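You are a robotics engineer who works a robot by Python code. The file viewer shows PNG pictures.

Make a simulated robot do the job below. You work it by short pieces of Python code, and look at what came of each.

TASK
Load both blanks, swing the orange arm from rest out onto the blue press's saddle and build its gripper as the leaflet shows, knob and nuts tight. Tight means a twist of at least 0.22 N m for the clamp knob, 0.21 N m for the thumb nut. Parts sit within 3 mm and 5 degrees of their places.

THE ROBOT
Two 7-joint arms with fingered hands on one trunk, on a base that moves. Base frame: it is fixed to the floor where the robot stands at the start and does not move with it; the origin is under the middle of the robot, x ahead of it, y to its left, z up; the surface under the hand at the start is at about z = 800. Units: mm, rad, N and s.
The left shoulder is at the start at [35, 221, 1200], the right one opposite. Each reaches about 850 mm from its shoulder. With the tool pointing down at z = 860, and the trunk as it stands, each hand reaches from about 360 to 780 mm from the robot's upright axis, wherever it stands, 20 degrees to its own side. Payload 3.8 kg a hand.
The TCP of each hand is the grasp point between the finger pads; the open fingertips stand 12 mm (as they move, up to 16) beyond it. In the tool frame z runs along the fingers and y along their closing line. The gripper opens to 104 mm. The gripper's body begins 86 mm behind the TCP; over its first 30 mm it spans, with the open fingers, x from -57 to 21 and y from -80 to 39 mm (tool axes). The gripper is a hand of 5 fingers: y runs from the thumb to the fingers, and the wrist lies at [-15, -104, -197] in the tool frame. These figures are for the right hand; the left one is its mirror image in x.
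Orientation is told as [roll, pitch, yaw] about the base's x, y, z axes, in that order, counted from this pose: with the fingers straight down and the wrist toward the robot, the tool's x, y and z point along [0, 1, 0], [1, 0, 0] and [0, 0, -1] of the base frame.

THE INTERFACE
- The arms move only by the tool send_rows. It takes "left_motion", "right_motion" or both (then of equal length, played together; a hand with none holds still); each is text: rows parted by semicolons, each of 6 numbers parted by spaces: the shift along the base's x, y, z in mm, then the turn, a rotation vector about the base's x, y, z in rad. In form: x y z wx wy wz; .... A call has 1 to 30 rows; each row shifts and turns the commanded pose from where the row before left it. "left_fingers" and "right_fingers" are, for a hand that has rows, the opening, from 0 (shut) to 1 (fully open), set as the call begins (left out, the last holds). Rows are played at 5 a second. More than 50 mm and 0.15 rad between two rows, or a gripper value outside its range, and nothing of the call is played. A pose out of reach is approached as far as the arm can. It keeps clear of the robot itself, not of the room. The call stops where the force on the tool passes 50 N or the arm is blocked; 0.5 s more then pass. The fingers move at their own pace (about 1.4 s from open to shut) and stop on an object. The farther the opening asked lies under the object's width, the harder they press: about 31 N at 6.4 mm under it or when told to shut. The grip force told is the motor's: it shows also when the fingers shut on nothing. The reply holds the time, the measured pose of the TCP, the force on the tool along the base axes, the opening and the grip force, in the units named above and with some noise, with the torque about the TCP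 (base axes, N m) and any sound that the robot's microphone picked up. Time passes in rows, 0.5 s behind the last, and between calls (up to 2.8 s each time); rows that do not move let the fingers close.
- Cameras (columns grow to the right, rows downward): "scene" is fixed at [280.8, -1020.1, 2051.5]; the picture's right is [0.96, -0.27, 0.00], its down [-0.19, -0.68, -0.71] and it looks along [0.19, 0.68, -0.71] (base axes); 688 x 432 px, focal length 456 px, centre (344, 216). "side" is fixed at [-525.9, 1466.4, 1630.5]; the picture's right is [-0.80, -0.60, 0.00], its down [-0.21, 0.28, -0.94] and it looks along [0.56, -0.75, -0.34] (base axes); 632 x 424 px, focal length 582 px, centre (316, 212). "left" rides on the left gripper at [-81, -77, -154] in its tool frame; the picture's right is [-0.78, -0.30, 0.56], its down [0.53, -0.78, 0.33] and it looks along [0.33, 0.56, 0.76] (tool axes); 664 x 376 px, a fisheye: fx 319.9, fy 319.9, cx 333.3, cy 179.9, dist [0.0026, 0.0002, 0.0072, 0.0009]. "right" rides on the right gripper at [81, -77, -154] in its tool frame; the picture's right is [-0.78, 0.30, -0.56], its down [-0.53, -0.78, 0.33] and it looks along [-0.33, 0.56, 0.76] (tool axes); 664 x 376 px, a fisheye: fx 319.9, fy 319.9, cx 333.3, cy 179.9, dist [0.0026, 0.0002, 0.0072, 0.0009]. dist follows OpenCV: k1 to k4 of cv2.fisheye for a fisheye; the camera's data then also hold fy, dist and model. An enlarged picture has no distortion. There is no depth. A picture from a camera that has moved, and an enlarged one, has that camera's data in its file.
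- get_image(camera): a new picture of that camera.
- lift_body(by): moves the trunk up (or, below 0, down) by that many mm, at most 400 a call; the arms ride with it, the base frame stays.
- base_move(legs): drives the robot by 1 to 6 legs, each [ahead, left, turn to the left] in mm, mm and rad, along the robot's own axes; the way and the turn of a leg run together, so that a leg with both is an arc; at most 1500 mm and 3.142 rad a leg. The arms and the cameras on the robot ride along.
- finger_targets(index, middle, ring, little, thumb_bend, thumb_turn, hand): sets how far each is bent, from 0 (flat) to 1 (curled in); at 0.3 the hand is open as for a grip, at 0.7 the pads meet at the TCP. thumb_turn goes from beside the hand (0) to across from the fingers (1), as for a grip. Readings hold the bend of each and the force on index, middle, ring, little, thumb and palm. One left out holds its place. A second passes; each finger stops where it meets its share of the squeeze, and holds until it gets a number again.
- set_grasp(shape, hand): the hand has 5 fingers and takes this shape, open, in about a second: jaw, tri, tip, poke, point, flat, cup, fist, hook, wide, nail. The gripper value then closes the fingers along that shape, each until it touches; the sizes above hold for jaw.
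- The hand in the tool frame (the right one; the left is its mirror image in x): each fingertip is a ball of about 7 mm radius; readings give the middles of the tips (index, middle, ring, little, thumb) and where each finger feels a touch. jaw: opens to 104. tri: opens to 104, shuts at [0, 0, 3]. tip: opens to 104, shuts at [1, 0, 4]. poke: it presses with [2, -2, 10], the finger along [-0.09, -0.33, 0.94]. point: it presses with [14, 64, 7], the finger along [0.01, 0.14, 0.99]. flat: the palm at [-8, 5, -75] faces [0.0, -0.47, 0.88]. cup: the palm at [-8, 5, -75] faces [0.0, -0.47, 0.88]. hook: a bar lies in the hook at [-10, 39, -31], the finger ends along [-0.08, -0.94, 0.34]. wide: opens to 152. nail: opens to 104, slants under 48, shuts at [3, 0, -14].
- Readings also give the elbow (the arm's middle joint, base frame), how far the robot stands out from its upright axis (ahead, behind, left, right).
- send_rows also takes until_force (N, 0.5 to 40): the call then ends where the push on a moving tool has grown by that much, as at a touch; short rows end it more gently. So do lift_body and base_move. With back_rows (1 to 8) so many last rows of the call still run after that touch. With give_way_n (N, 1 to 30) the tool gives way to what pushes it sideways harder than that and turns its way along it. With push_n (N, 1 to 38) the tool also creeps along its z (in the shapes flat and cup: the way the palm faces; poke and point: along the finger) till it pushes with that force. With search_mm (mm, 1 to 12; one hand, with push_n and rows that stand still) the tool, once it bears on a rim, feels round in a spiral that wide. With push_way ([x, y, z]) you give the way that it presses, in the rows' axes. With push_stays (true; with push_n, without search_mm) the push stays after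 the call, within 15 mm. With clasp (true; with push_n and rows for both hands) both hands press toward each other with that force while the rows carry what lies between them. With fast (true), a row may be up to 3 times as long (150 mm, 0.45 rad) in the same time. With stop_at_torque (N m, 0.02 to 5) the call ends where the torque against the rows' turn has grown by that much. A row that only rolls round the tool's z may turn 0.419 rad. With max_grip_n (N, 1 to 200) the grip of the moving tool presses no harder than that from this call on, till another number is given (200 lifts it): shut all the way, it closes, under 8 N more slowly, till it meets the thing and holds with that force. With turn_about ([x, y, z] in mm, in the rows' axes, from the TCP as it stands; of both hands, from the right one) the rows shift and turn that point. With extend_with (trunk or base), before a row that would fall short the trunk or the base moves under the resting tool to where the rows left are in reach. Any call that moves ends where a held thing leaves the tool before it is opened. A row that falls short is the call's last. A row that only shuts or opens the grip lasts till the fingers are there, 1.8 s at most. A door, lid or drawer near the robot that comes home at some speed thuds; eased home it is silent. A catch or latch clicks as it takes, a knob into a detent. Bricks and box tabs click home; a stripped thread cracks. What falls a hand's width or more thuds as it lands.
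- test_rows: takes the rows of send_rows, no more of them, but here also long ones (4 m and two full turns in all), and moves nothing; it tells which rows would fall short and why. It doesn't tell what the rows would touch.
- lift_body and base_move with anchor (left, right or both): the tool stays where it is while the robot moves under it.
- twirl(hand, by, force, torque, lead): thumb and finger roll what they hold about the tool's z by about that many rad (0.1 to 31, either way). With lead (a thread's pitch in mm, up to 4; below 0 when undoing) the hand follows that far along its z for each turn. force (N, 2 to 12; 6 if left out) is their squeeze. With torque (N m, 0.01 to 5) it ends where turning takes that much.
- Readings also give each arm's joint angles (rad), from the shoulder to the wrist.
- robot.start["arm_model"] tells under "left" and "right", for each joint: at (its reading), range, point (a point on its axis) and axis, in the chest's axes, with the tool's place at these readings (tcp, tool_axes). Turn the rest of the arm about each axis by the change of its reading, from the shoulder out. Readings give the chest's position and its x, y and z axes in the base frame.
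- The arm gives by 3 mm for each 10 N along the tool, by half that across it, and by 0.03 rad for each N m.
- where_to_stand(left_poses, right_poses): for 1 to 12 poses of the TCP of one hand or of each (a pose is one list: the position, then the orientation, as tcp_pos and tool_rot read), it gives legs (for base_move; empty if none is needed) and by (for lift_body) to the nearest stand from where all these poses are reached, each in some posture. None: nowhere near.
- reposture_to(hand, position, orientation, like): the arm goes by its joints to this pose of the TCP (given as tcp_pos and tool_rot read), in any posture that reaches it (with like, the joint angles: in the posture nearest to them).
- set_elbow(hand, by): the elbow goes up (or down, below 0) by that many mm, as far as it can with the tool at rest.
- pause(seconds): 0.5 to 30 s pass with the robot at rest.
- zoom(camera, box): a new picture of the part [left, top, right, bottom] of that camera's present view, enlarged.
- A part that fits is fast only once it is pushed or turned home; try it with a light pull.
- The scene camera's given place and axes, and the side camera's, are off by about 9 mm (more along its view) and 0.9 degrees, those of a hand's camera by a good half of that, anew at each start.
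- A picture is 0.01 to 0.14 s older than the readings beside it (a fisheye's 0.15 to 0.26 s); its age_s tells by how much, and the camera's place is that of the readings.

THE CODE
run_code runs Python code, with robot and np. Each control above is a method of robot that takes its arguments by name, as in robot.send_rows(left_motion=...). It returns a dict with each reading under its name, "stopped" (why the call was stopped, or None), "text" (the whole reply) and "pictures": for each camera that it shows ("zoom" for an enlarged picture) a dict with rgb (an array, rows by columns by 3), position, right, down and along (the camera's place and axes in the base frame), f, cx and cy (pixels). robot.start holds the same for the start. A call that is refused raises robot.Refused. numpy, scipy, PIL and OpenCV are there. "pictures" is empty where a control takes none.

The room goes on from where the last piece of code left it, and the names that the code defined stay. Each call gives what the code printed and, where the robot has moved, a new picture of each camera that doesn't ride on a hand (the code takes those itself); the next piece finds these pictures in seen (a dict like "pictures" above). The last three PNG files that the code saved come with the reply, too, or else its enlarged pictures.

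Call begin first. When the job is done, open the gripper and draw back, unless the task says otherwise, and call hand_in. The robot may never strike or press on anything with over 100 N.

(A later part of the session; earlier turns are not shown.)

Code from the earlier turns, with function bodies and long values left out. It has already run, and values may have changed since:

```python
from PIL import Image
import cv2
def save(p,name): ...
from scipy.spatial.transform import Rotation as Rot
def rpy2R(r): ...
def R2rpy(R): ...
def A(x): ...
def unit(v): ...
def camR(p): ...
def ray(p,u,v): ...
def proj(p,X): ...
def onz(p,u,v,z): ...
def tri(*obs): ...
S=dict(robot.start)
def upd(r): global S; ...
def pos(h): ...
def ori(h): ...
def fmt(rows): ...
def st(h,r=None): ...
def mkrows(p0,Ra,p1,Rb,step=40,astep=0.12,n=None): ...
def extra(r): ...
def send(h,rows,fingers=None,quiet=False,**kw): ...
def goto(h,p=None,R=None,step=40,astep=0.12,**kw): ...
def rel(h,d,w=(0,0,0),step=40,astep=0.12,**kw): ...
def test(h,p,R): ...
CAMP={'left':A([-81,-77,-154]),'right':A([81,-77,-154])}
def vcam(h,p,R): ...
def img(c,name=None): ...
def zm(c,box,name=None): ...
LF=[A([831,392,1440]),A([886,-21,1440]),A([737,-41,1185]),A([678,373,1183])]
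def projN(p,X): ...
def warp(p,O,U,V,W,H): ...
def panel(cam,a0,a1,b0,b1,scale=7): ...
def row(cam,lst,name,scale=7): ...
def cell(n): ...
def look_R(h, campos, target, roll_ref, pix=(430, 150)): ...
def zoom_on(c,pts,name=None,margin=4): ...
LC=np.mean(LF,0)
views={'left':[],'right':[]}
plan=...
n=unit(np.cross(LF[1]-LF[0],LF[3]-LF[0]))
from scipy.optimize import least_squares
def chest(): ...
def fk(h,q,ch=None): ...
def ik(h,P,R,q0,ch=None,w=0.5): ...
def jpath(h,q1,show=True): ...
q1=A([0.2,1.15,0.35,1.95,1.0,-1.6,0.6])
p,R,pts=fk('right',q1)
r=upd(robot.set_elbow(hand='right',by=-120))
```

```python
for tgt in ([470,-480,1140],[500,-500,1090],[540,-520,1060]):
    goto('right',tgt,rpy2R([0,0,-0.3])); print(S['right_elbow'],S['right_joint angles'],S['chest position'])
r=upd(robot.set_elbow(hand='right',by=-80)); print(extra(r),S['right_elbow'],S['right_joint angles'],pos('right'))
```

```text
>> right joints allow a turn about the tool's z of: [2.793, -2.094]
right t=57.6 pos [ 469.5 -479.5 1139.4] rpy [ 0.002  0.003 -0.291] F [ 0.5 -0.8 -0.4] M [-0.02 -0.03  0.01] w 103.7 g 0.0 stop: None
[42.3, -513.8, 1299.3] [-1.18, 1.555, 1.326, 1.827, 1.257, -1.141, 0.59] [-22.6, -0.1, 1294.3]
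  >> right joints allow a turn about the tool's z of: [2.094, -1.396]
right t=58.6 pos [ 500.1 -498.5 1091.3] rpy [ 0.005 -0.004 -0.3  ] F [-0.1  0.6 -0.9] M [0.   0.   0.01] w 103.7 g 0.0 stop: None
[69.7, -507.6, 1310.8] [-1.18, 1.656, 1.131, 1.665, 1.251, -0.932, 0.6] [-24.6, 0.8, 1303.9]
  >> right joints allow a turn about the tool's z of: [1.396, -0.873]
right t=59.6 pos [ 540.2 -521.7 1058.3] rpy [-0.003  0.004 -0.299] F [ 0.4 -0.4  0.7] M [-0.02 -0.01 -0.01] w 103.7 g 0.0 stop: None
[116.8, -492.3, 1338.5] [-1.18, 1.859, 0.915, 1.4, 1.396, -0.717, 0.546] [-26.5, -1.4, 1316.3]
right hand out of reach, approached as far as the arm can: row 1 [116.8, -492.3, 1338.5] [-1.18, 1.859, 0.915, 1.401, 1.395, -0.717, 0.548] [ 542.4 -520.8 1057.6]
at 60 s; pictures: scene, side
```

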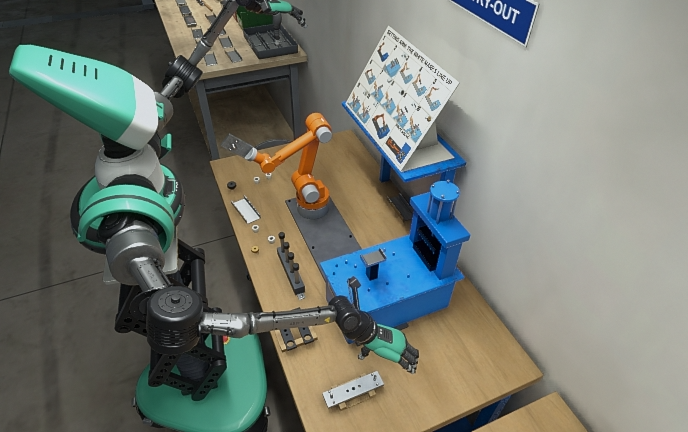

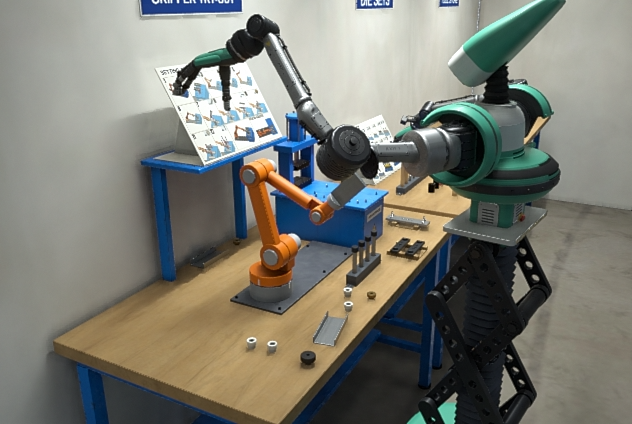

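```python
for tgt in ([450,-480,1130],[390,-460,1130],[340,-450,1130]):
    goto('right',tgt,rpy2R([0,0,-0.3])); print(S['right_elbow'],S['right_joint angles'],S['chest position'])
r=upd(robot.set_elbow(hand='right',by=-80)); print(extra(r),S['right_elbow'],S['right_joint angles'],pos('right'))
```

```text
>> right joints allow a turn about the tool's z of: [2.967, -2.443]
right t=61.6 pos [ 447.5 -480.8 1130.8] rpy [-0.004 -0.001 -0.302] F [0.  0.2 0.4] M [-0.03  0.    0.  ] w 103.8 g 0.2 stop: None
[21.8, -511.9, 1299.3] [-0.768, 1.456, 0.859, 1.902, 1.159, -1.122, 0.614] [-25.5, 0.1, 1321.1]
  >> right joints allow a turn about the tool's z of: [2.443, -3.316]
right t=62.5 pos [ 389.9 -459.2 1130.8] rpy [ 0.005 -0.004 -0.305] F [ 0.2 -0.9  0. ] M [ 0.01  0.02 -0.01] w 103.8 g 0.0 stop: None
[-28.8, -500.7, 1241.3] [-0.675, 1.185, 0.869, 2.138, 1.047, -1.295, 0.578] [-27.4, 1.8, 1324.7]
  >> right joints allow a turn about the tool's z of: [2.269, -3.491]
right t=63.4 pos [ 338.7 -448.5 1129.5] rpy [-0.005  0.002 -0.297] F [ 0.4 -0.1  0.8] M [-0.01  0.03  0.02] w 103.8 g 0.0 stop: None
[-66.4, -478.0, 1211.6] [-0.717, 0.99, 0.976, 2.306, 1.023, -1.401, 0.503] [-27.1, 1.8, 1324.7]
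 [-33.1, -439.2, 1137.2] [-0.326, 0.777, 0.771, 2.304, 0.859, -1.637, 0.328] [ 341.2 -449.8 1129.5]
at 64 s; pictures: scene, side
```

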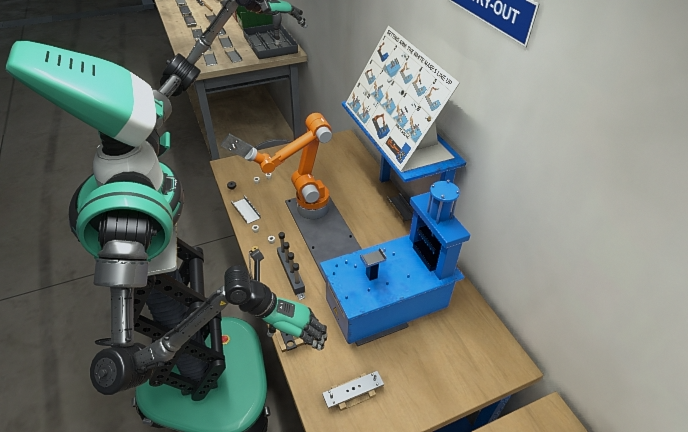

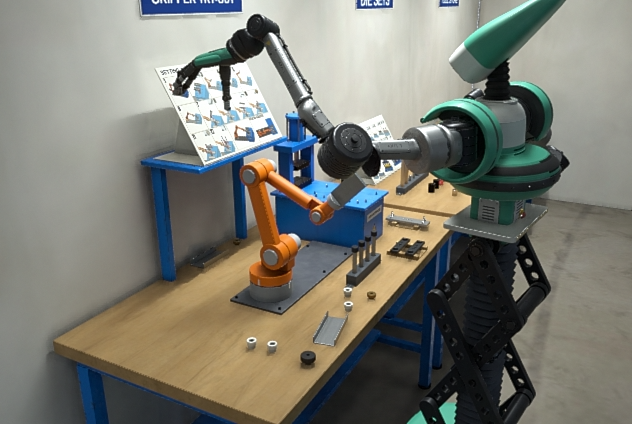

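```python
goto('right',[480,-400,1200],rpy2R([0,-0.2,-0.1])); print(S['right_joint angles'])
r=upd(robot.set_elbow(hand='right',by=-40)); print(S['right_joint angles'])
goto('right',[540,-200,1380],rpy2R([0,-0.5,0.2])); print(S['right_joint angles'])
for k,(cp,rpy,pix,tw) in enumerate(plan):
    if k in(1,7): continue
    cp=A(cp)+[0,-40,0]
    P,R=look_R('right',cp,LC,rpy2R(rpy),pix)
    R=Rot.from_rotvec(unit(LC-A(cp))*tw).as_matrix()@R; P=A(cp)-R@CAMP['right']
    t=test('right',P,R).split('\n')[0]
    if not t.startswith('every') or abs((P-LC)@n)<140: print('skip',P,t); continue
    goto('right',P,R,quiet=True); upd(robot.pause(seconds=0.5)); print(pos('right'),S['right_tool_rot'],S['right_elbow'],S['stopped'])
    views['right'].append(zoom_on('right',LF))
print(len(views['right']))
```

```text
>> right joints allow a turn about the tool's z of: [1.047, -3.316]
right t=66.2 pos [ 480.6 -399.5 1199.5] rpy [ 0.    -0.197 -0.104] F [-0.6  0.   0.1] M [-0.03 -0.01  0.04] w 103.8 g 0.0 stop: None
[0.208, 1.107, 0.195, 2.047, 0.923, -1.361, 0.435]
[0.281, 0.93, 0.223, 2.047, 0.82, -1.485, 0.33]
  >> right joints allow a turn about the tool's z of: [0.873, -3.316]
right t=69.2 pos [ 537.3 -200.9 1378.7] rpy [ 0.001 -0.498  0.199] F [0.3 0.4 0.1] M [ 0.01 -0.01  0.  ] w 103.8 g 0.1 stop: None
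[1.068, 0.667, -0.316, 1.986, 0.757, -1.557, 0.415]
[ 609.9    4.6 1416.6] [0.15, -0.52, 0.34] [302.7, -266.8, 1286.4] None
[ 635.    39.9 1472.7] [-0.329, -0.15, 0.81] [252.6, -130.6, 1472.9] None
[ 619.6   97.1 1405.4] [0.259, -0.333, -0.196] [295.0, -185.6, 1397.5] None
[ 654.3   32.2 1434.5] [-0.476, -0.627, 0.979] [289.1, -304.1, 1372.7] None
[ 648.9   25.8 1465.1] [0.262, -0.169, 0.215] [259.2, -155.1, 1469.5] None
[ 557.2   31.3 1405.2] [0.584, -0.188, 0.049] [277.1, -340.1, 1377.3] None
8
at 85 s; pictures: scene, side, 206_zoom.png, 211_zoom.png, 216_zoom.png
```

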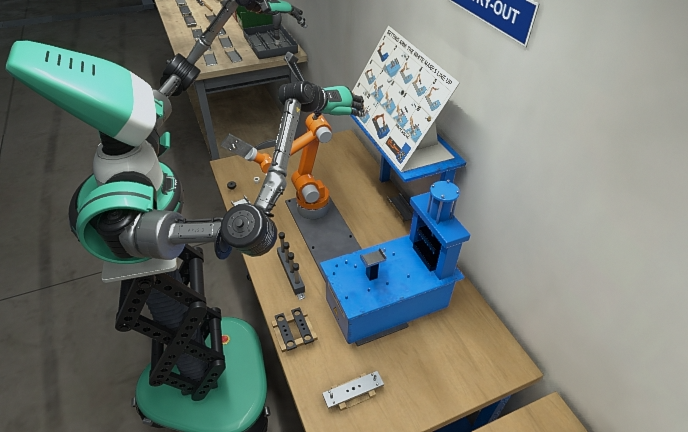

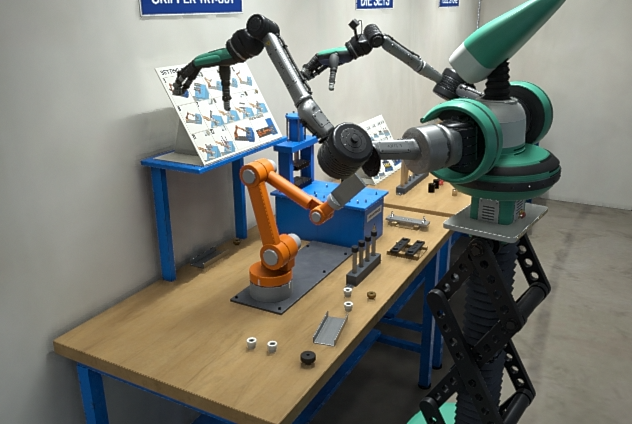

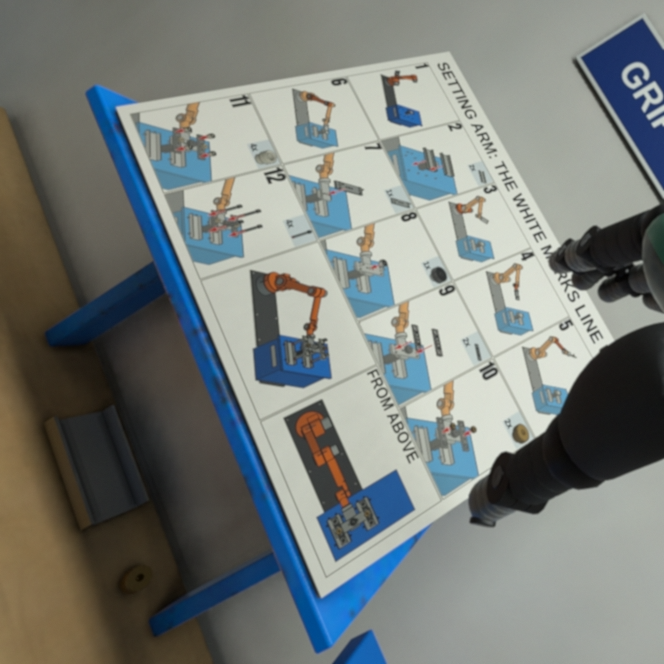

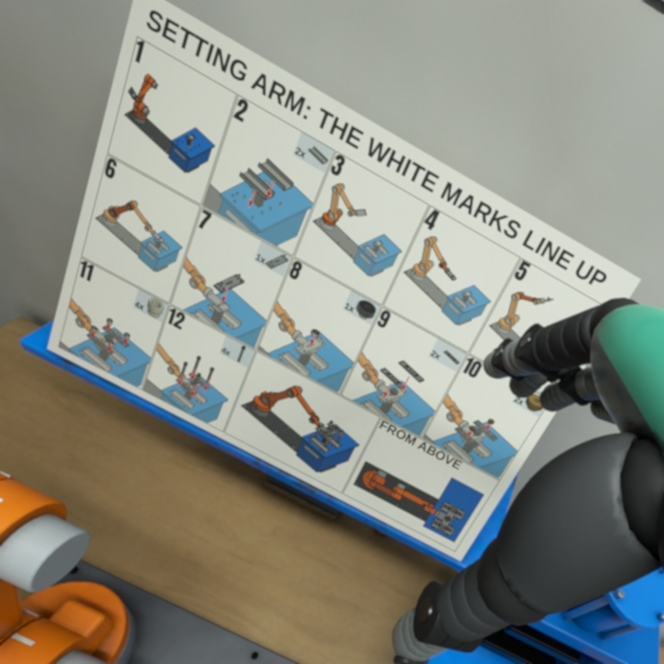

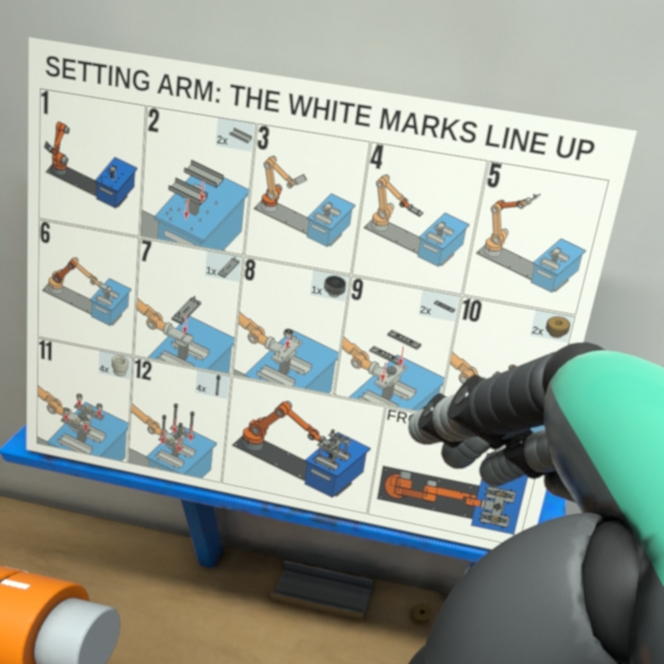

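```python
U=LF[1]-LF[0]; V=LF[3]-LF[0]; O=LF[0]-0.1*U-0.1*V; U2=U*1.2; V2=V*1.2; W=int(np.linalg.norm(U2)*2); H=int(np.linalg.norm(V2)*2)
allv=[(h,v) for h in('left','right') for v in views[h]]
allv+= [('scene',zm('scene',[335,20,475,175])),('side',zm('side',[150,50,280,170]))]
gw=[cv2.cvtColor(warp(v,O,U2,V2,W,H),cv2.COLOR_RGB2GRAY) for h,v in allv]
ref=9
G=gw[ref]; mask=np.zeros_like(G); mask[int(.1*H):int(.85*H),int(.09*W):int(.86*W)]=255
cs=cv2.goodFeaturesToTrack(G,120,0.03,28,mask=mask,blockSize=9).reshape(-1,2).astype(int)
obs=[]
for i,g in enumerate(gw):
    m=[]
    for j,(x,y) in enumerate(cs):
        T=G[y-18:y+19,x-18:x+19]; x0=max(x-55,0);y0=max(y-55,0); Sx=g[y0:y+56,x0:x+56]
        res=cv2.matchTemplate(Sx,T,cv2.TM_CCOEFF_NORMED); _,mx,_,(a,b)=cv2.minMaxLoc(res)
        if mx<0.85 or a in(0,res.shape[1]-1) or b in(0,res.shape[0]-1): continue
        da=(res[b,a-1]-res[b,a+1])/(2*(res[b,a-1]-2*mx+res[b,a+1])); db=(res[b-1,a]-res[b+1,a])/(2*(res[b-1,a]-2*mx+res[b+1,a]))
        m.append((j,x0+a+da+18,y0+b+db+18))
    m=A(m)
    if len(m)<8: print(i,'few',len(m)); continue
    Hm,inl=cv2.findHomography(cs[m[:,0].astype(int)].astype(float),m[:,1:],cv2.RANSAC,1.2)
    for (j,x,y),ok in zip(m,inl.ravel()):
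        if ok: obs.append((i,int(j),*proj(allv[i][1],O+U2*x/W+V2*y/H)))
    print(i,allv[i][0],len(m),inl.sum(),end='; ')
obs=A(obs); X0=A([O+U2*x/W+V2*y/H for x,y in cs])
names=['left','right','scene','side']
def corr(p,d):
    q=dict(p); R=camR(p); Rn=Rot.from_rotvec(d[3:6]).as_matrix().T@R
    q['position']=A(p['position'])+R.T@d[:3]; q['right'],q['down'],q['along']=Rn
    return q
def resid(x):
    X=x[24:].reshape(-1,3); out=[]
    for i,(h,v) in enumerate(allv):
        o=obs[obs[:,0]==i]
        if not len(o): continue
        k=names.index(h); d=x[6*k:6*k+6]*[1,1,1,1e-3,1e-3,1e-3]
        u,w=projN(corr(v,d),X[o[:,1].astype(int)]); out+= [u-o[:,2],w-o[:,3]]
    out.append(x[:24]/np.tile([5,5,5,10,10,10],4)*0.5); out.append((X-X0).ravel()*0.002)
    return np.concatenate(out)
sol=least_squares(resid,np.r_[np.zeros(24),X0.ravel()],loss='soft_l1',f_scale=1.0)
print(); print(sol.x[:24].reshape(4,6)); print('rms',np.sqrt(np.mean(sol.fun[:2*len(obs)]**2)))
k=0
for i,(h,v) in enumerate(allv):
    n_=int((obs[:,0]==i).sum())
    if n_: print(i,h,round(v['f']),sol.fun[k:k+n_].mean().round(2),sol.fun[k+n_:k+2*n_].mean().round(2),sol.fun[k:k+2*n_].std().round(2)); k+=2*n_
```

```text
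0 left 112 110; 1 left 113 112; 2 left 111 108; 3 left 115 114; 4 left 110 109; 5 left 113 112; 6 left 105 104; 7 left 114 114; 8 right 113 112; 9 right 120 120; 10 right 114 113; 11 right 111 111; 12 right 117 116; 13 right 118 117; 14 right 117 114; 15 right 108 105; 16 few 2
17 side 17 15; 
[[ -1.09   -0.933  -4.681  -0.443  11.864  -8.887]
 [  3.031  -0.733   7.27   -1.093   2.133   1.536]
 [ -0.     -0.     -0.      0.      0.     -0.   ]
 [ 11.604 -14.145   4.374   2.094 -12.325  -3.184]]
rms 0.9047868209058009
0 left 399 0.78 -0.54 0.68
1 left 442 0.59 -0.86 0.79
2 left 534 0.18 1.99 0.94
3 left 373 -0.26 -0.36 0.23
4 left 339 -0.27 -0.6 0.35
5 left 415 0.19 -0.34 0.37
6 left 495 -0.29 0.17 0.34
7 left 550 -0.8 0.94 0.95
8 right 461 -0.18 1.09 0.69
9 right 586 -0.0 -1.57 0.8
10 right 424 -1.07 -0.54 0.32
11 right 544 0.18 -0.48 0.38
12 right 376 -1.6 -0.19 0.75
13 right 392 0.34 0.81 0.31
14 right 447 2.35 1.07 0.68
15 right 565 0.25 0.19 0.4
17 side 2058 0.07 -0.01 0.48
at 85 s; pictures: 218_zoom.png, 219_zoom.png
```

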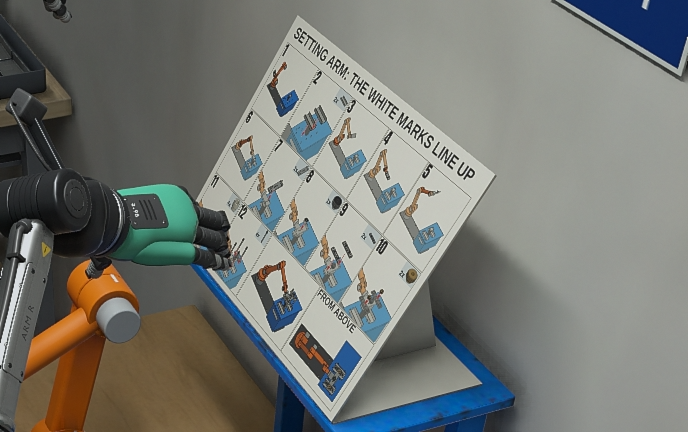

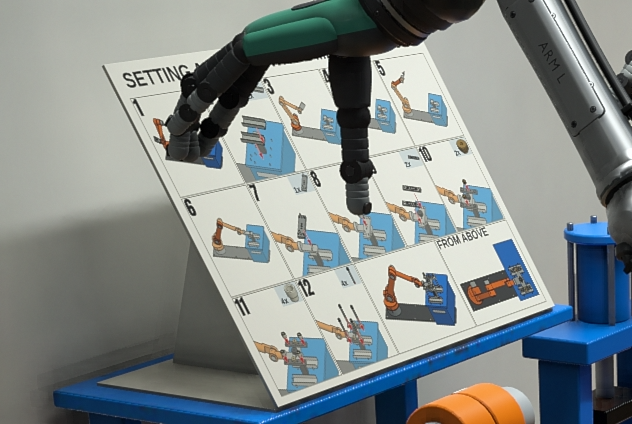

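```python
from scipy.sparse import lil_matrix
Xs=sol.x[24:].reshape(-1,3)
# planar model: points = plane coords from the last fit, with free rigid pose + scale
c0=Xs.mean(0); uu,ss,vt=np.linalg.svd(Xs-c0); print('flatness',ss/np.sqrt(len(Xs))); Lp=(Xs-c0)@vt[:2].T
def pts_of(y):
    Rr=Rot.from_rotvec(y[3:6]*1e-3).as_matrix()
    L=Lp@(np.eye(2)+1e-3*A([[y[6],y[8]],[y[8],y[7]]]))
    return c0+y[:3]+(L@vt[:2])@Rr.T
def resid2(x,usef,pv):
    X=pts_of(x[14:23]); out=[]
    for i,(h,v) in enumerate(allv[:16]):
        o=obs[obs[:,0]==i]; k=names.index(h); d=x[6*k:6*k+6]*[1,1,1,1e-3,1e-3,1e-3]
        if pv: d=d+x[23+6*i:29+6*i]*[1,1,1,1e-3,1e-3,1e-3]
        q=corr(v,d); q['f']=v['f']*(1+1e-3*x[12+k]*usef)
        u,w=projN(q,X[o[:,1].astype(int)]); out+= [u-o[:,2],w-o[:,3]]
    out.append(x[:14]/np.r_[np.tile([5,5,5,10,10,10],2),10,10]*0.3)
    if pv: out.append(x[23:]/np.tile([.6,.6,.6,1.5,1.5,1.5],16)*1.0)
    return np.concatenate(out)
nn=2*int((obs[:,0]<16).sum())
for usef,pv in((0,0),(1,0),(0,1),(1,1)):
    s=least_squares(resid2,np.zeros(23+96*pv),args=(usef,pv)); print(usef,pv,'rms',np.sqrt(np.mean(s.fun[:nn]**2))); print(s.x[:12].reshape(2,6),s.x[12:14],s.x[14:23])
    if pv: print(s.x[23:].reshape(-1,6).std(0))
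    if (usef,pv)==(0,1): best=s
```

```text
flatness [106.537  76.195   0.537]
0 0 rms 0.9115224419291499
[[-0.634 -0.477 -4.142  0.282 11.483 -9.114]
 [ 2.694 -0.95   7.64  -1.735  2.459  1.598]] [-0.  0.] [-0.291 -0.047 -0.012 -0.44  -0.914 -0.771 -1.504 -2.184 -0.874]
1 0 rms 0.8993845221767719
[[-0.08  -0.626 -3.408 -0.192 10.087 -9.458]
 [ 3.597 -0.303  4.268  0.123 -0.065  1.38 ]] [-2.097 11.246] [-0.2   -0.022 -0.061  0.005 -1.145  0.53  -1.715 -2.68  -0.93 ]
0 1 rms 0.17054509089544717
[[  0.909   1.275  -5.706   4.017   6.719 -10.829]
 [  4.268  -1.515   7.573  -2.984  -1.356  -0.409]] [ 0. -0.] [-0.315  0.064 -0.189 -0.392 -2.053  0.626  0.873  0.192 -0.264]
[0.484 0.353 0.373 0.796 0.876 0.846]
1 1 rms 0.17008934584055846
[[  0.906   1.228  -6.26    3.901   6.729 -10.909]
 [  4.45   -1.479   8.334  -3.04   -1.477  -0.501]] [ 1.044 -2.514] [-0.266 -0.009 -0.212 -0.447 -1.928  0.724  1.471  0.782 -0.24 ]
[0.472 0.351 0.36  0.8   0.931 0.826]
at 85 s; pictures: none, as the robot has not moved
```

```python
CAL={'left':best.x[:6]*[1,1,1,1e-3,1e-3,1e-3],'right':best.x[6:12]*[1,1,1,1e-3,1e-3,1e-3],'scene':np.zeros(6),'side':np.zeros(6)}
def fix(p,c):
    q=corr(p,CAL[c]); q['raw']={k:v for k,v in p.items() if k!='rgb'}; q['cam']=c
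    if c in('left','right'): q['tool']=(pos(c),ori(c))
    return q
def img(c,name=None):
    p=fix(robot.get_image(camera=c)['pictures'][c],c)
    if name: save(p,name)
    return p
def zm(c,box,name=None):
    p=fix(robot.zoom(camera=c,box=[float(b) for b in box])['pictures']['zoom'],c)
    if name: save(p,name)
    return p
def zat(c,X,r,name=None):
    p=img(c); u,v=proj(p,X); d=np.linalg.norm(A(X)-p['position']); s=p['f']*r/d
    H,W=p['rgb'].shape[:2]; s=min(s,H/2-1)
    u=np.clip(u,s,W-1-s); v=np.clip(v,s,H-1-s)
    return zm(c,[u-s,v-s,u+s,v+s],name)
def settle(t=0.5): return upd(robot.pause(seconds=t))
def gridded(p,name,pts=(),step=50,scale=1):
    im=np.asarray(p['rgb'] if isinstance(p,dict) else p).astype(np.uint8).copy()
    if scale!=1: im=cv2.resize(im,None,fx=scale,fy=scale,interpolation=cv2.INTER_CUBIC)
    for X in pts:
        u,v=proj(p,X) if len(X)==3 else X
        cv2.drawMarker(im,(int(round((u+.5)*scale-.5)),int(round((v+.5)*scale-.5))),(255,0,255),cv2.MARKER_CROSS,9,1)
    Image.fromarray(im).save(name)
goto('right',[520,-150,1330],rpy2R([0,-0.2,0.1]))
goto('right',[450,-330,1180],rpy2R([0,0.1,0.13])); settle()
v1=zat('right',[510,-260,980],130,'a.png'); img('right','r.png')
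goto('right',[560,-380,1180],rpy2R([-0.35,0.35,0.13])); settle()
v2=zat('right',[510,-260,980],130,'b.png')
print(v1['position'],v2['position'])
```

```text
>> right joints allow a turn about the tool's z of: [2.443, -2.269]
right t=87.1 pos [ 520.2 -149.  1332.1] rpy [ 0.004 -0.205  0.098] F [ 0.1  0.  -0.8] M [0.01 0.01 0.  ] w 103.8 g 0.1 stop: None
  >> right joints allow a turn about the tool's z of: [2.793, -2.618]
right t=89.1 pos [ 451.1 -332.6 1178.6] rpy [0.003 0.105 0.127] F [-0.3  0.5 -0.2] M [ 0.02 -0.01  0.01] w 103.8 g 0.1 stop: None
  >> right joints allow a turn about the tool's z of: [2.094, -1.047]
right t=90.9 pos [ 561.2 -380.  1180.5] rpy [-0.35   0.363  0.134] F [-0.5  0.7  0.2] M [-0.02  0.01  0.02] w 103.8 g 0.0 stop: None
[ 385.602 -263.069 1335.42 ] [ 516.311 -259.274 1313.276]
at 91 s; pictures: scene, side, a.png, r.png, b.png
```

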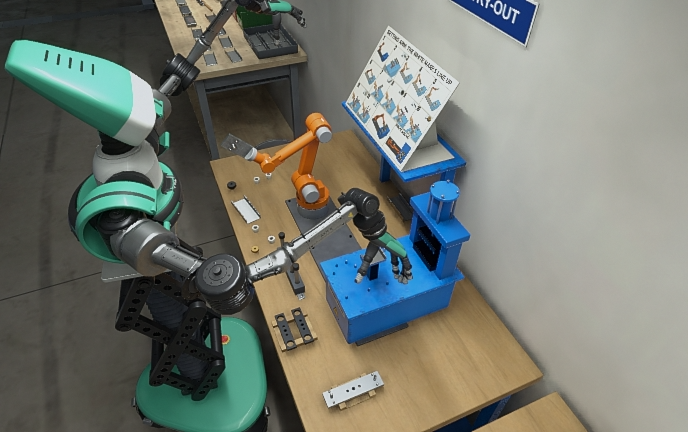

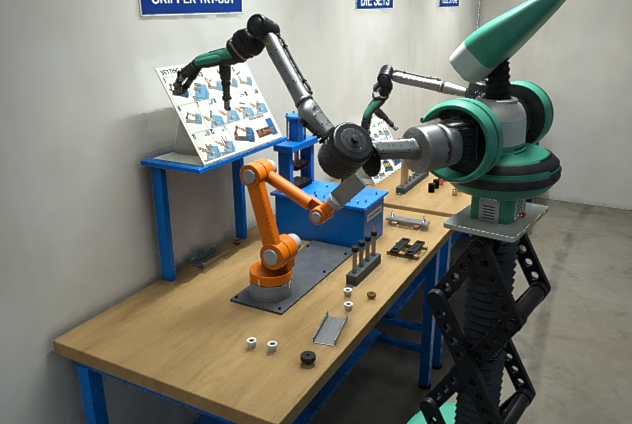

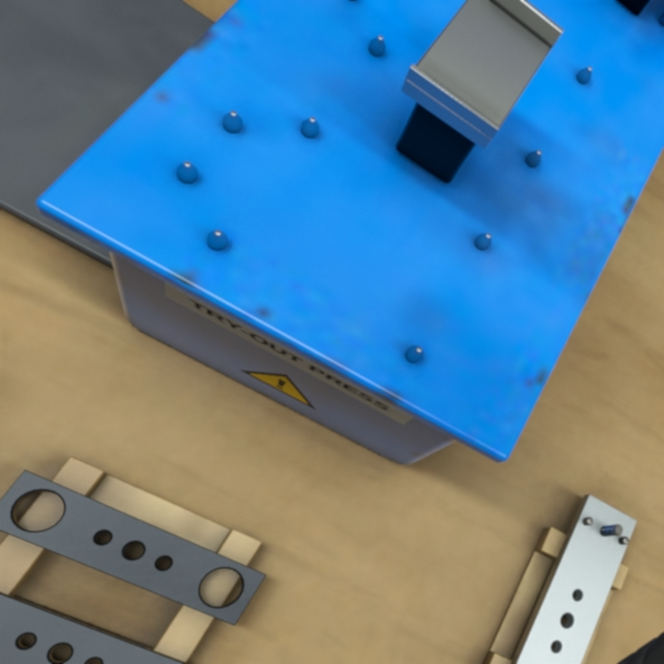

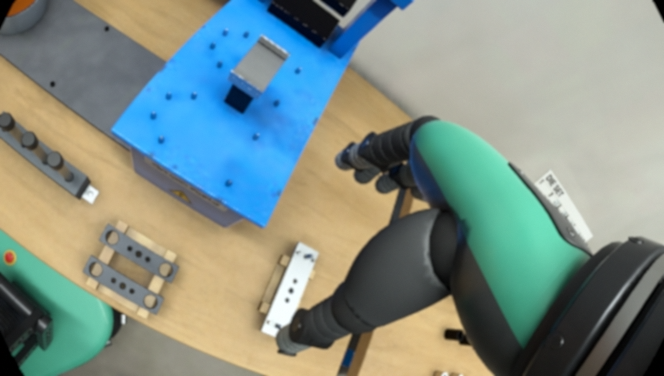

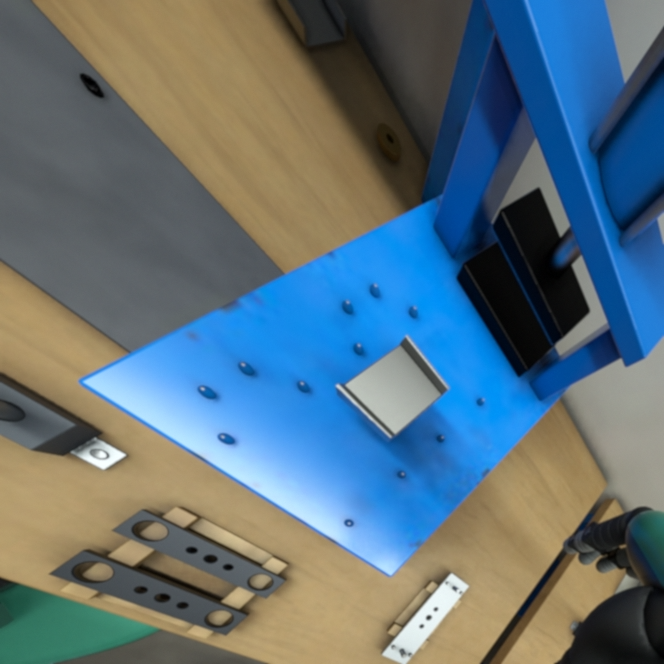

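```python
for nme,a,b in [('bedFL',(38,204),(80,382)),('bedFR',(504,461),(391,576)),('p1',(233,116),(246,366)),('p2',(187,167),(206,390)),('p3',(218,236),(226,437)),('p4',(311,121),(303,384)),('p5',(416,349),(349,522)),('p6',(487,236),(403,474)),('p7',(538,151),(442,438)),('p8',(588,68),(483,401)),('p9',(380,37),(360,346)),
  ('sadFL',(412,66),(336,387)),('sadFR',(497,130),(389,439)),('sadBR',(563,32),(450,390)),('rail hole',(133,550),(210,559)),('cross hole',(567,621),(429,617))]:
    X,e=tri((v1,*a),(v2,*b)); print(nme,X,e)
```

```text
bedFL [ 467.524 -123.825  968.946] [0.2, 0.2]
bedFR [ 499.041 -341.185  965.287] [0.1, 0.1]
p1 [ 546.445 -145.945  979.012] [0.3, 0.3]
p2 [ 514.357 -150.483  978.693] [0.2, 0.2]
p3 [ 498.838 -178.592  977.295] [0.0, 0.0]
p4 [ 569.004 -168.583  980.607] [0.2, 0.2]
p5 [ 512.171 -272.72   979.736] [0.0, 0.0]
p6 [ 582.277 -263.515  982.133] [0.2, 0.2]
p7 [ 639.563 -254.75   988.298] [0.4, 0.4]
p8 [ 711.38  -244.818  985.06 ] [0.8, 0.8]
p9 [ 629.471 -160.453  983.377] [0.5, 0.5]
sadFL [ 569.231 -200.568 1070.218] [0.1, 0.1]
sadFR [ 574.164 -238.975 1069.472] [0.1, 0.1]
sadBR [ 640.976 -230.305 1066.279] [0.3, 0.3]
rail hole [ 381.693 -231.73   822.722] [0.1, 0.1]
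cross hole [ 480.794 -474.23   816.413] [0.3, 0.3]
at 91 s; pictures: none, as the robot has not moved
```

```python
TH=0.14
def bu(th=None): th=TH if th is None else th; return A([np.cos(th),np.sin(th),0]),A([-np.sin(th),np.cos(th),0])
def ortho(p,C,size,scale=4,th=None,grid=10,lab=True):
    eu,ev=bu(th); C=A(C); n=int(size*scale)
    im=warp(p,C+eu*size/2+ev*size/2,-ev*size,-eu*size,n,n)
    if grid:
        for k in range(-int(size/2//grid),int(size/2//grid)+1):
            q=int(round(n/2+k*grid*scale)); L=14 if k%5==0 else 6
            cv2.line(im,(q,0),(q,L),(255,0,255),1); cv2.line(im,(0,q),(L,q),(255,0,255),1)
        cv2.drawMarker(im,(n//2,n//2),(255,0,255),cv2.MARKER_CROSS,11,1)
    return im
def opix(C,size,scale,x,y,th=None):
    eu,ev=bu(th); return A(C)+eu*(size/2-y/scale)+ev*(size/2-x/scale)
def hs(ims,name):
    H=max(i.shape[0] for i in ims); Image.fromarray(np.hstack([np.pad(np.asarray(i).astype(np.uint8),((0,H-i.shape[0]),(0,0),(0,0))) for i in ims])).save(name)
SAD=A([605,-215,1068.])
P,R=look_R('right',[590,-213,1300],[605,-215,970],rpy2R([0,0.2,0.14]),(250,130)); print(P,R2rpy(R),test('right',P,R).split('\n')[0])
P2,R2=look_R('right',[430,-150,1200],[605,-215,970],rpy2R([0,-0.2,0.0]),(250,130)); print(P2,R2rpy(R2),test('right',P2,R2).split('\n')[0])
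```

```text
[ 582.046 -292.034 1127.094] [0.026 0.57  0.146] every row is in reach
[ 500.345 -260.796 1062.226] [-0.136 -0.047 -0.125] every row is in reach
at 91 s; pictures: scene, side
```

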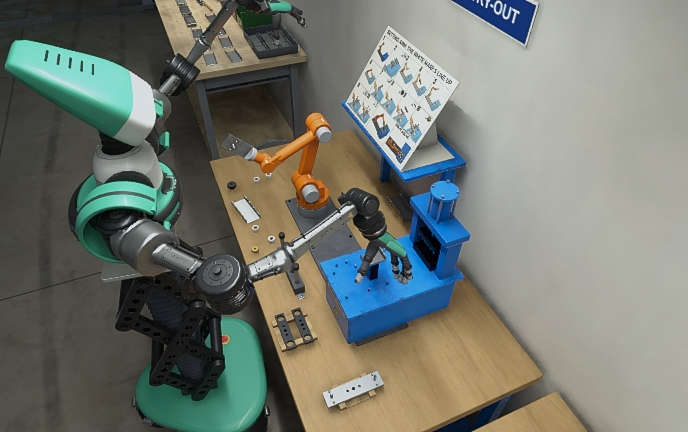

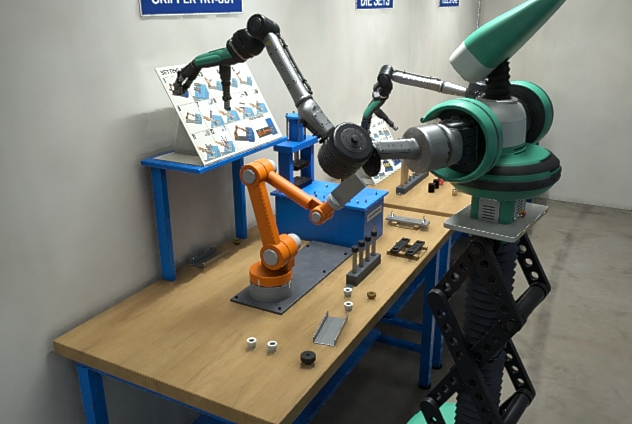

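```python
P,R=look_R('right',[590,-213,1320],[605,-215,970],rpy2R([0,0.2,0.14]),(250,130))
goto('right',P,R); settle()
v3=zat('right',[605,-215,970],115)
P2,R2=look_R('right',[400,-170,1240],[605,-215,970],rpy2R([0,-0.2,0.0]),(250,130))
goto('right',[500,-290,1160],R2);goto('right',P2,R2); settle()
v4=zat('right',[605,-215,990],115,'b.png')
C=[605,-215,968]
hs([ortho(v3,C,240,3.3),ortho(v4,C,240,3.3)],'a.png')
save(v3,'c.png')
```

```text
>> right joints allow a turn about the tool's z of: [1.222, -0.349]
right t=92.6 pos [ 582.3 -289.7 1146.5] rpy [0.024 0.57  0.147] F [-0.3 -0.2 -0.7] M [0.01 0.02 0.03] w 103.8 g 0.0 stop: None
  >> right joints allow a turn about the tool's z of: [2.443, -3.316]
right t=94.7 pos [ 497.7 -289.8 1162.2] rpy [-0.065 -0.042 -0.064] F [ 0.  -0.5  0. ] M [-0.02  0.04  0.  ] w 103.8 g 0.1 stop: None
  >> right joints allow a turn about the tool's z of: [2.094, -3.665]
right t=95.6 pos [ 478.4 -267.5 1091.4] rpy [-0.066 -0.038 -0.073] F [-0.7 -0.7  0. ] M [0.01 0.03 0.01] w 103.8 g 0.1 stop: None
at 96 s; pictures: scene, side, b.png, a.png, c.png
```

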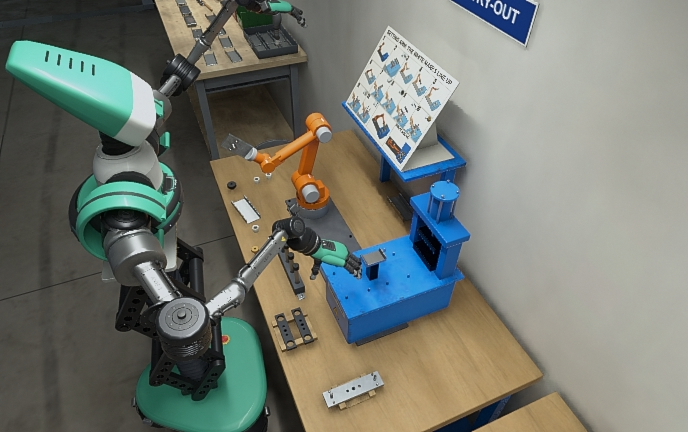

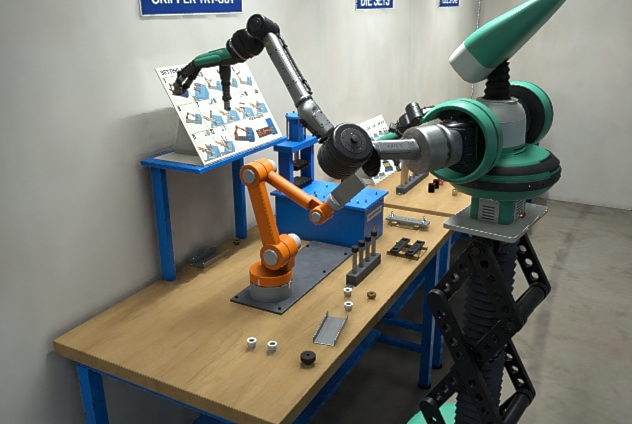

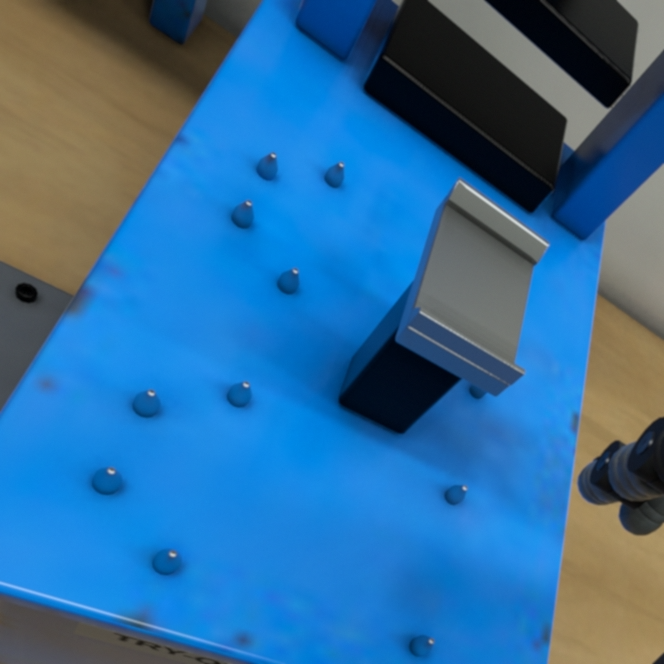

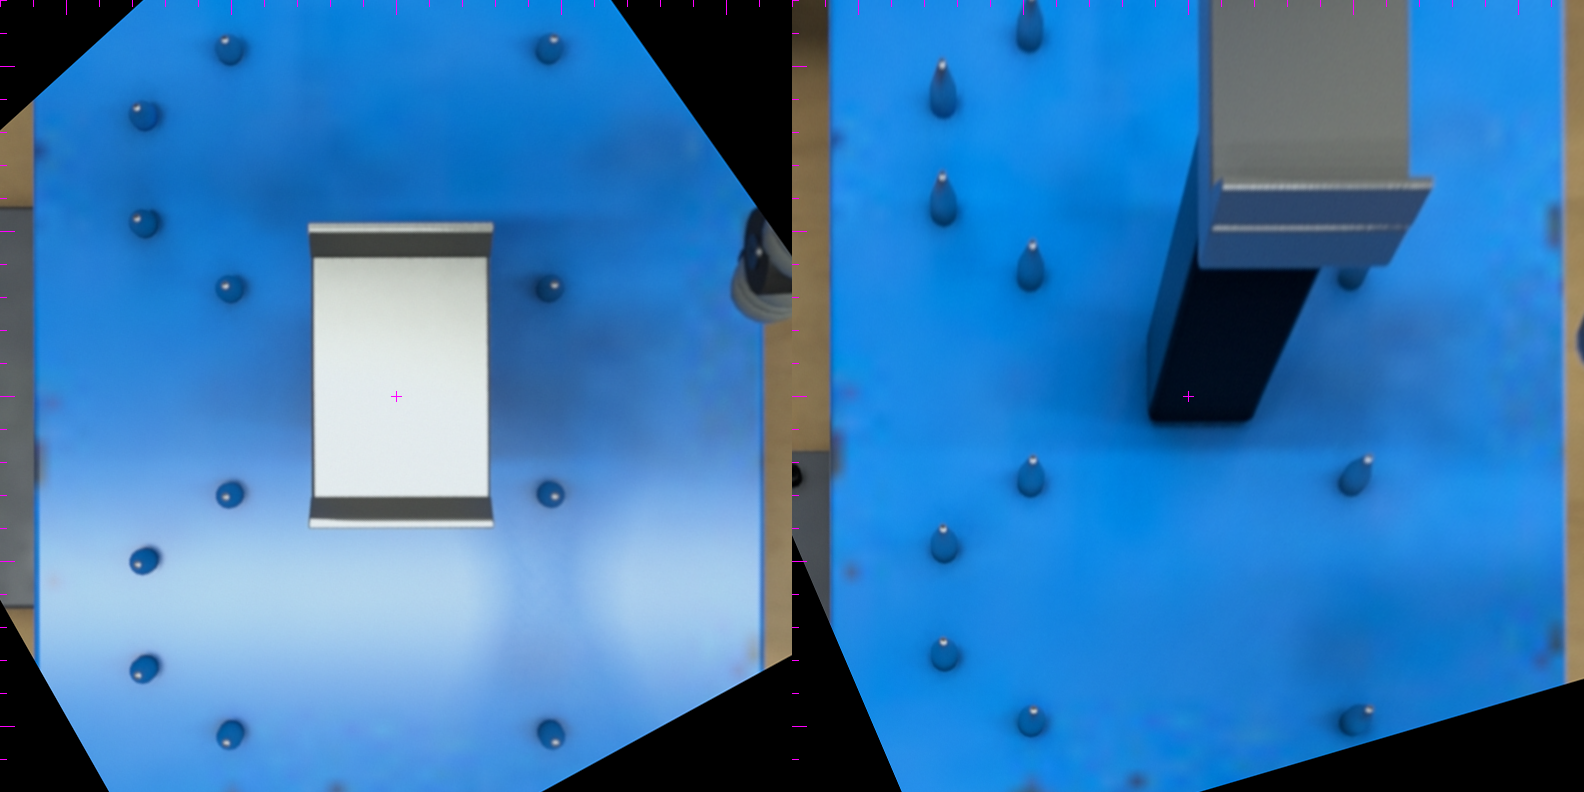

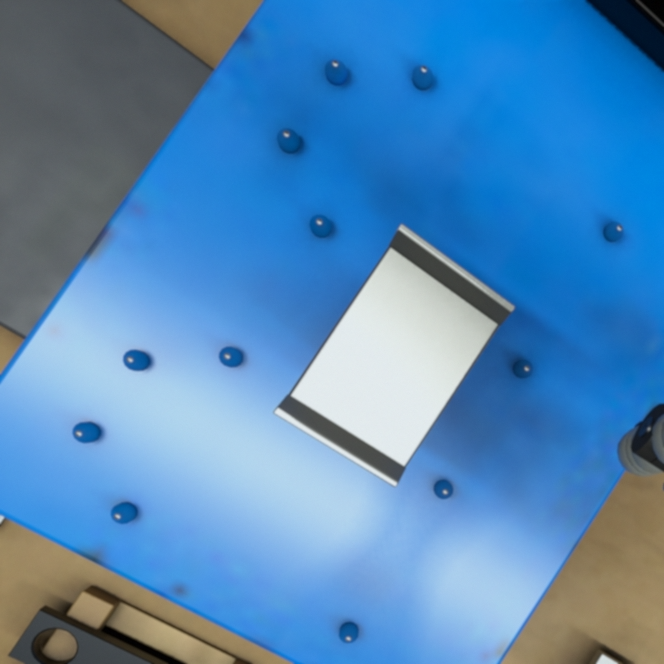

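```python
PT=[]
for a,b in [((335,66),(273,156)),((423,70),(341,166)),((287,134),(250,204)),((319,220),(295,272)),((131,359),(151,393)),((227,354),(246,384)),((80,432),(111,471)),((119,513),(173,553)),((446,490),(464,488)),((350,636),(431,641))]:
    X,e=tri((v3,*a),(v4,*b)); PT.append(X); eu,ev=bu(); print(X,e,((X-SAD)@eu).round(1),((X-SAD)@ev).round(1))
for nme,a,b in [('sBL',(401,225),(459,180)),('sBR',(515,307),(549,245)),('sFL',(275,410),(413,309)),('sFR',(396,487),(524,373))]:
    X,e=tri((v3,*a),(v4,*b)); print(nme,X,e,((X-SAD)@eu).round(1),((X-SAD)@ev).round(1))
goto('right',[450,-330,1200],rpy2R([0,0,0]))
img('left','l.png')
zm('side',[230,140,400,310],'a.png')
zm('scene',[205,100,345,260],'b.png')
```

```text
[ 675.734 -130.166  984.747] [0.3, 0.3] 81.9 74.1
[ 698.911 -152.396  984.31 ] [0.7, 0.7] 101.7 48.9
[ 644.928 -134.704  984.627] [0.7, 0.7] 50.7 73.9
[ 629.589 -162.097  983.635] [1.0, 1.0] 31.7 49.0
[ 546.152 -148.395  983.768] [0.5, 0.5] -49.0 74.2
[ 569.249 -170.643  984.236] [0.8, 0.8] -29.2 48.9
[ 514.591 -152.786  983.181] [0.6, 0.6] -80.8 74.2
[ 499.265 -180.77   983.005] [0.9, 0.9] -99.9 48.6
[ 582.784 -265.174  983.527] [0.8, 0.8] -29.0 -46.6
[ 512.493 -275.521  983.202] [1.0, 1.0] -100.0 -47.0
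sBL [ 635.354 -191.923 1067.221] [0.9, 0.9] 33.3 18.6
sBR [ 641.34  -231.379 1066.957] [1.0, 1.0] 33.7 -21.3
sFL [ 571.602 -199.978 1066.079] [0.0, 0.0] -31.0 19.5
sFR [ 576.508 -240.23  1067.979] [0.5, 0.5] -31.7 -21.0
  >> right joints allow a turn about the tool's z of: [2.618, -3.316]
right t=97.4 pos [ 448.8 -329.3 1201.3] rpy [-0.003  0.002 -0.002] F [ 0.1  0.1 -0.8] M [ 0.01  0.01 -0.03] w 103.8 g 0.1 stop: None
at 97 s; pictures: scene, side, l.png, a.png, b.png
```

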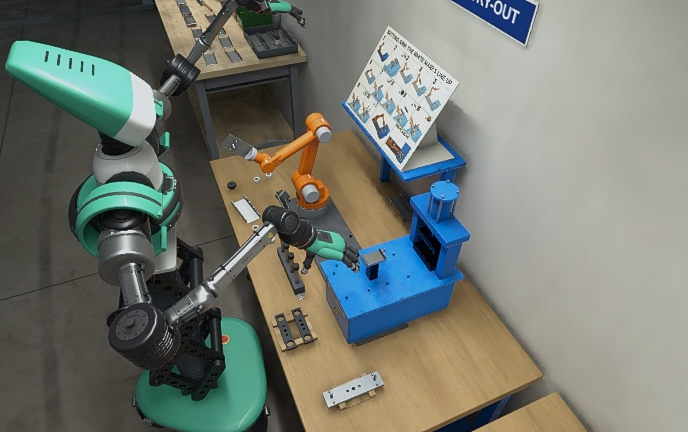

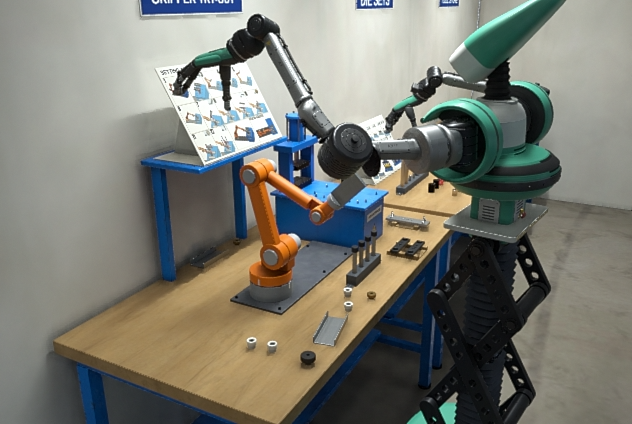

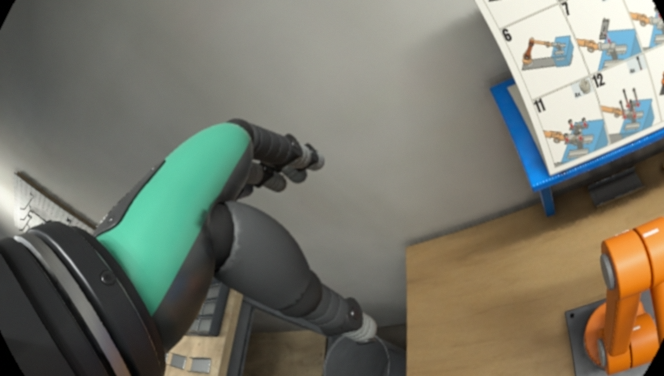

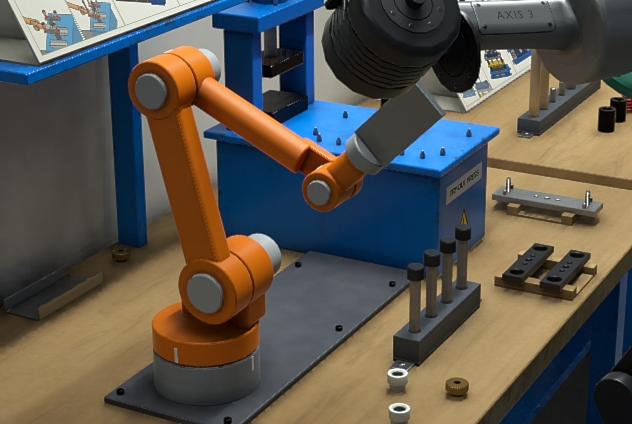

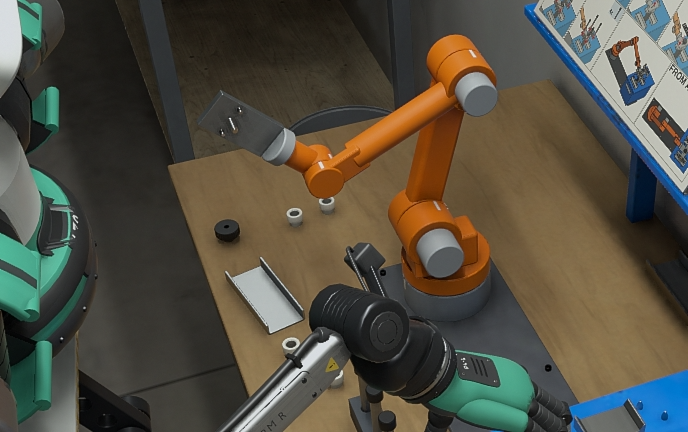

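```python
OA=A([400,280,980])
for cp,rp,pix in (([330,-150,1330],[0,-0.1,1.1],(200,130)),([520,-130,1330],[0.2,0,1.3],(200,130))):
    P,R=look_R('right',cp,OA,rpy2R(rp),pix); print(P,R2rpy(R),test('right',P,R).split('\n')[0])
```

```text
[ 437.649  -59.928 1201.529] [ 0.131 -0.338  1.14 ] every row is in reach
[ 568.461  -24.777 1179.051] [ 0.37  -0.228  1.311] every row is in reach
at 97 s; pictures: scene, side
```

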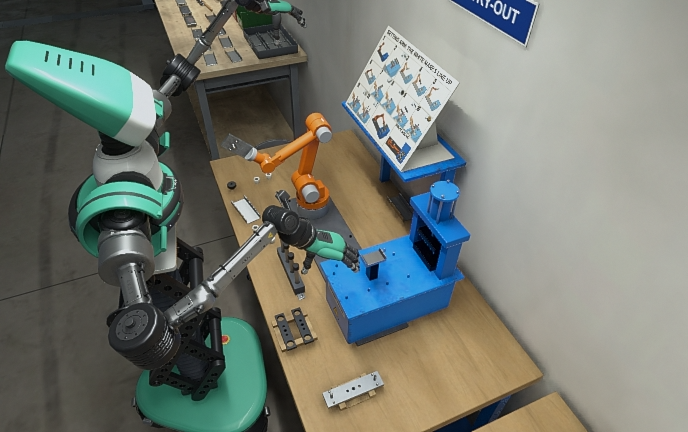

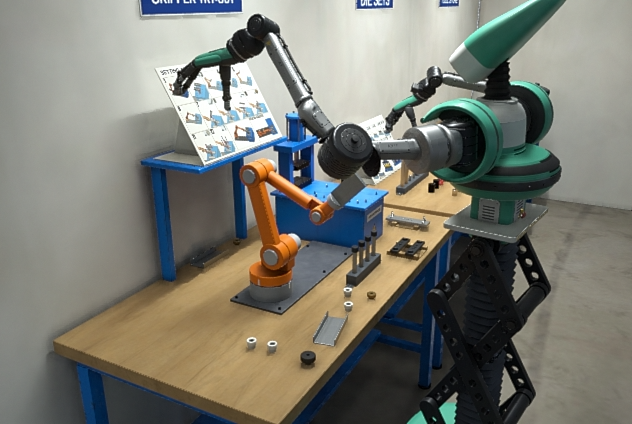

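```python
ov=[]
for cp,rp,pix in (([300,-150,1340],[0,-0.1,1.1],(200,150)),([500,-130,1350],[0.2,0,1.3],(200,150))):
    P,R=look_R('right',cp,OA,rpy2R(rp),pix); goto('right',P,R); settle()
    ov.append(zm('right',[40,0,360,320],'ab'[len(ov)]+'.png'))
    if len(ov)==1: w1=zat('right',[280,200,800],170)
    else: w2=zat('right',[280,200,800],170)
hs([w1['rgb'],w2['rgb']],'c.png')
```

```text
>> right joints allow a turn about the tool's z of: [2.967, -2.967]
right t=100.0 pos [ 415.2  -58.6 1218. ] rpy [ 0.119 -0.385  1.133] F [-0.3  1.  -0.4] M [-0.03  0.03 -0.03] w 103.8 g 0.1 stop: None
  >> right joints allow a turn about the tool's z of: [2.618, -0.349]
right t=101.9 pos [ 551.1  -17.9 1206.1] rpy [ 0.359 -0.268  1.289] F [0.4 0.5 0.2] M [ 0.01 -0.01 -0.01] w 103.8 g 0.0 stop: None
at 102 s; pictures: scene, side, a.png, b.png, c.png
```

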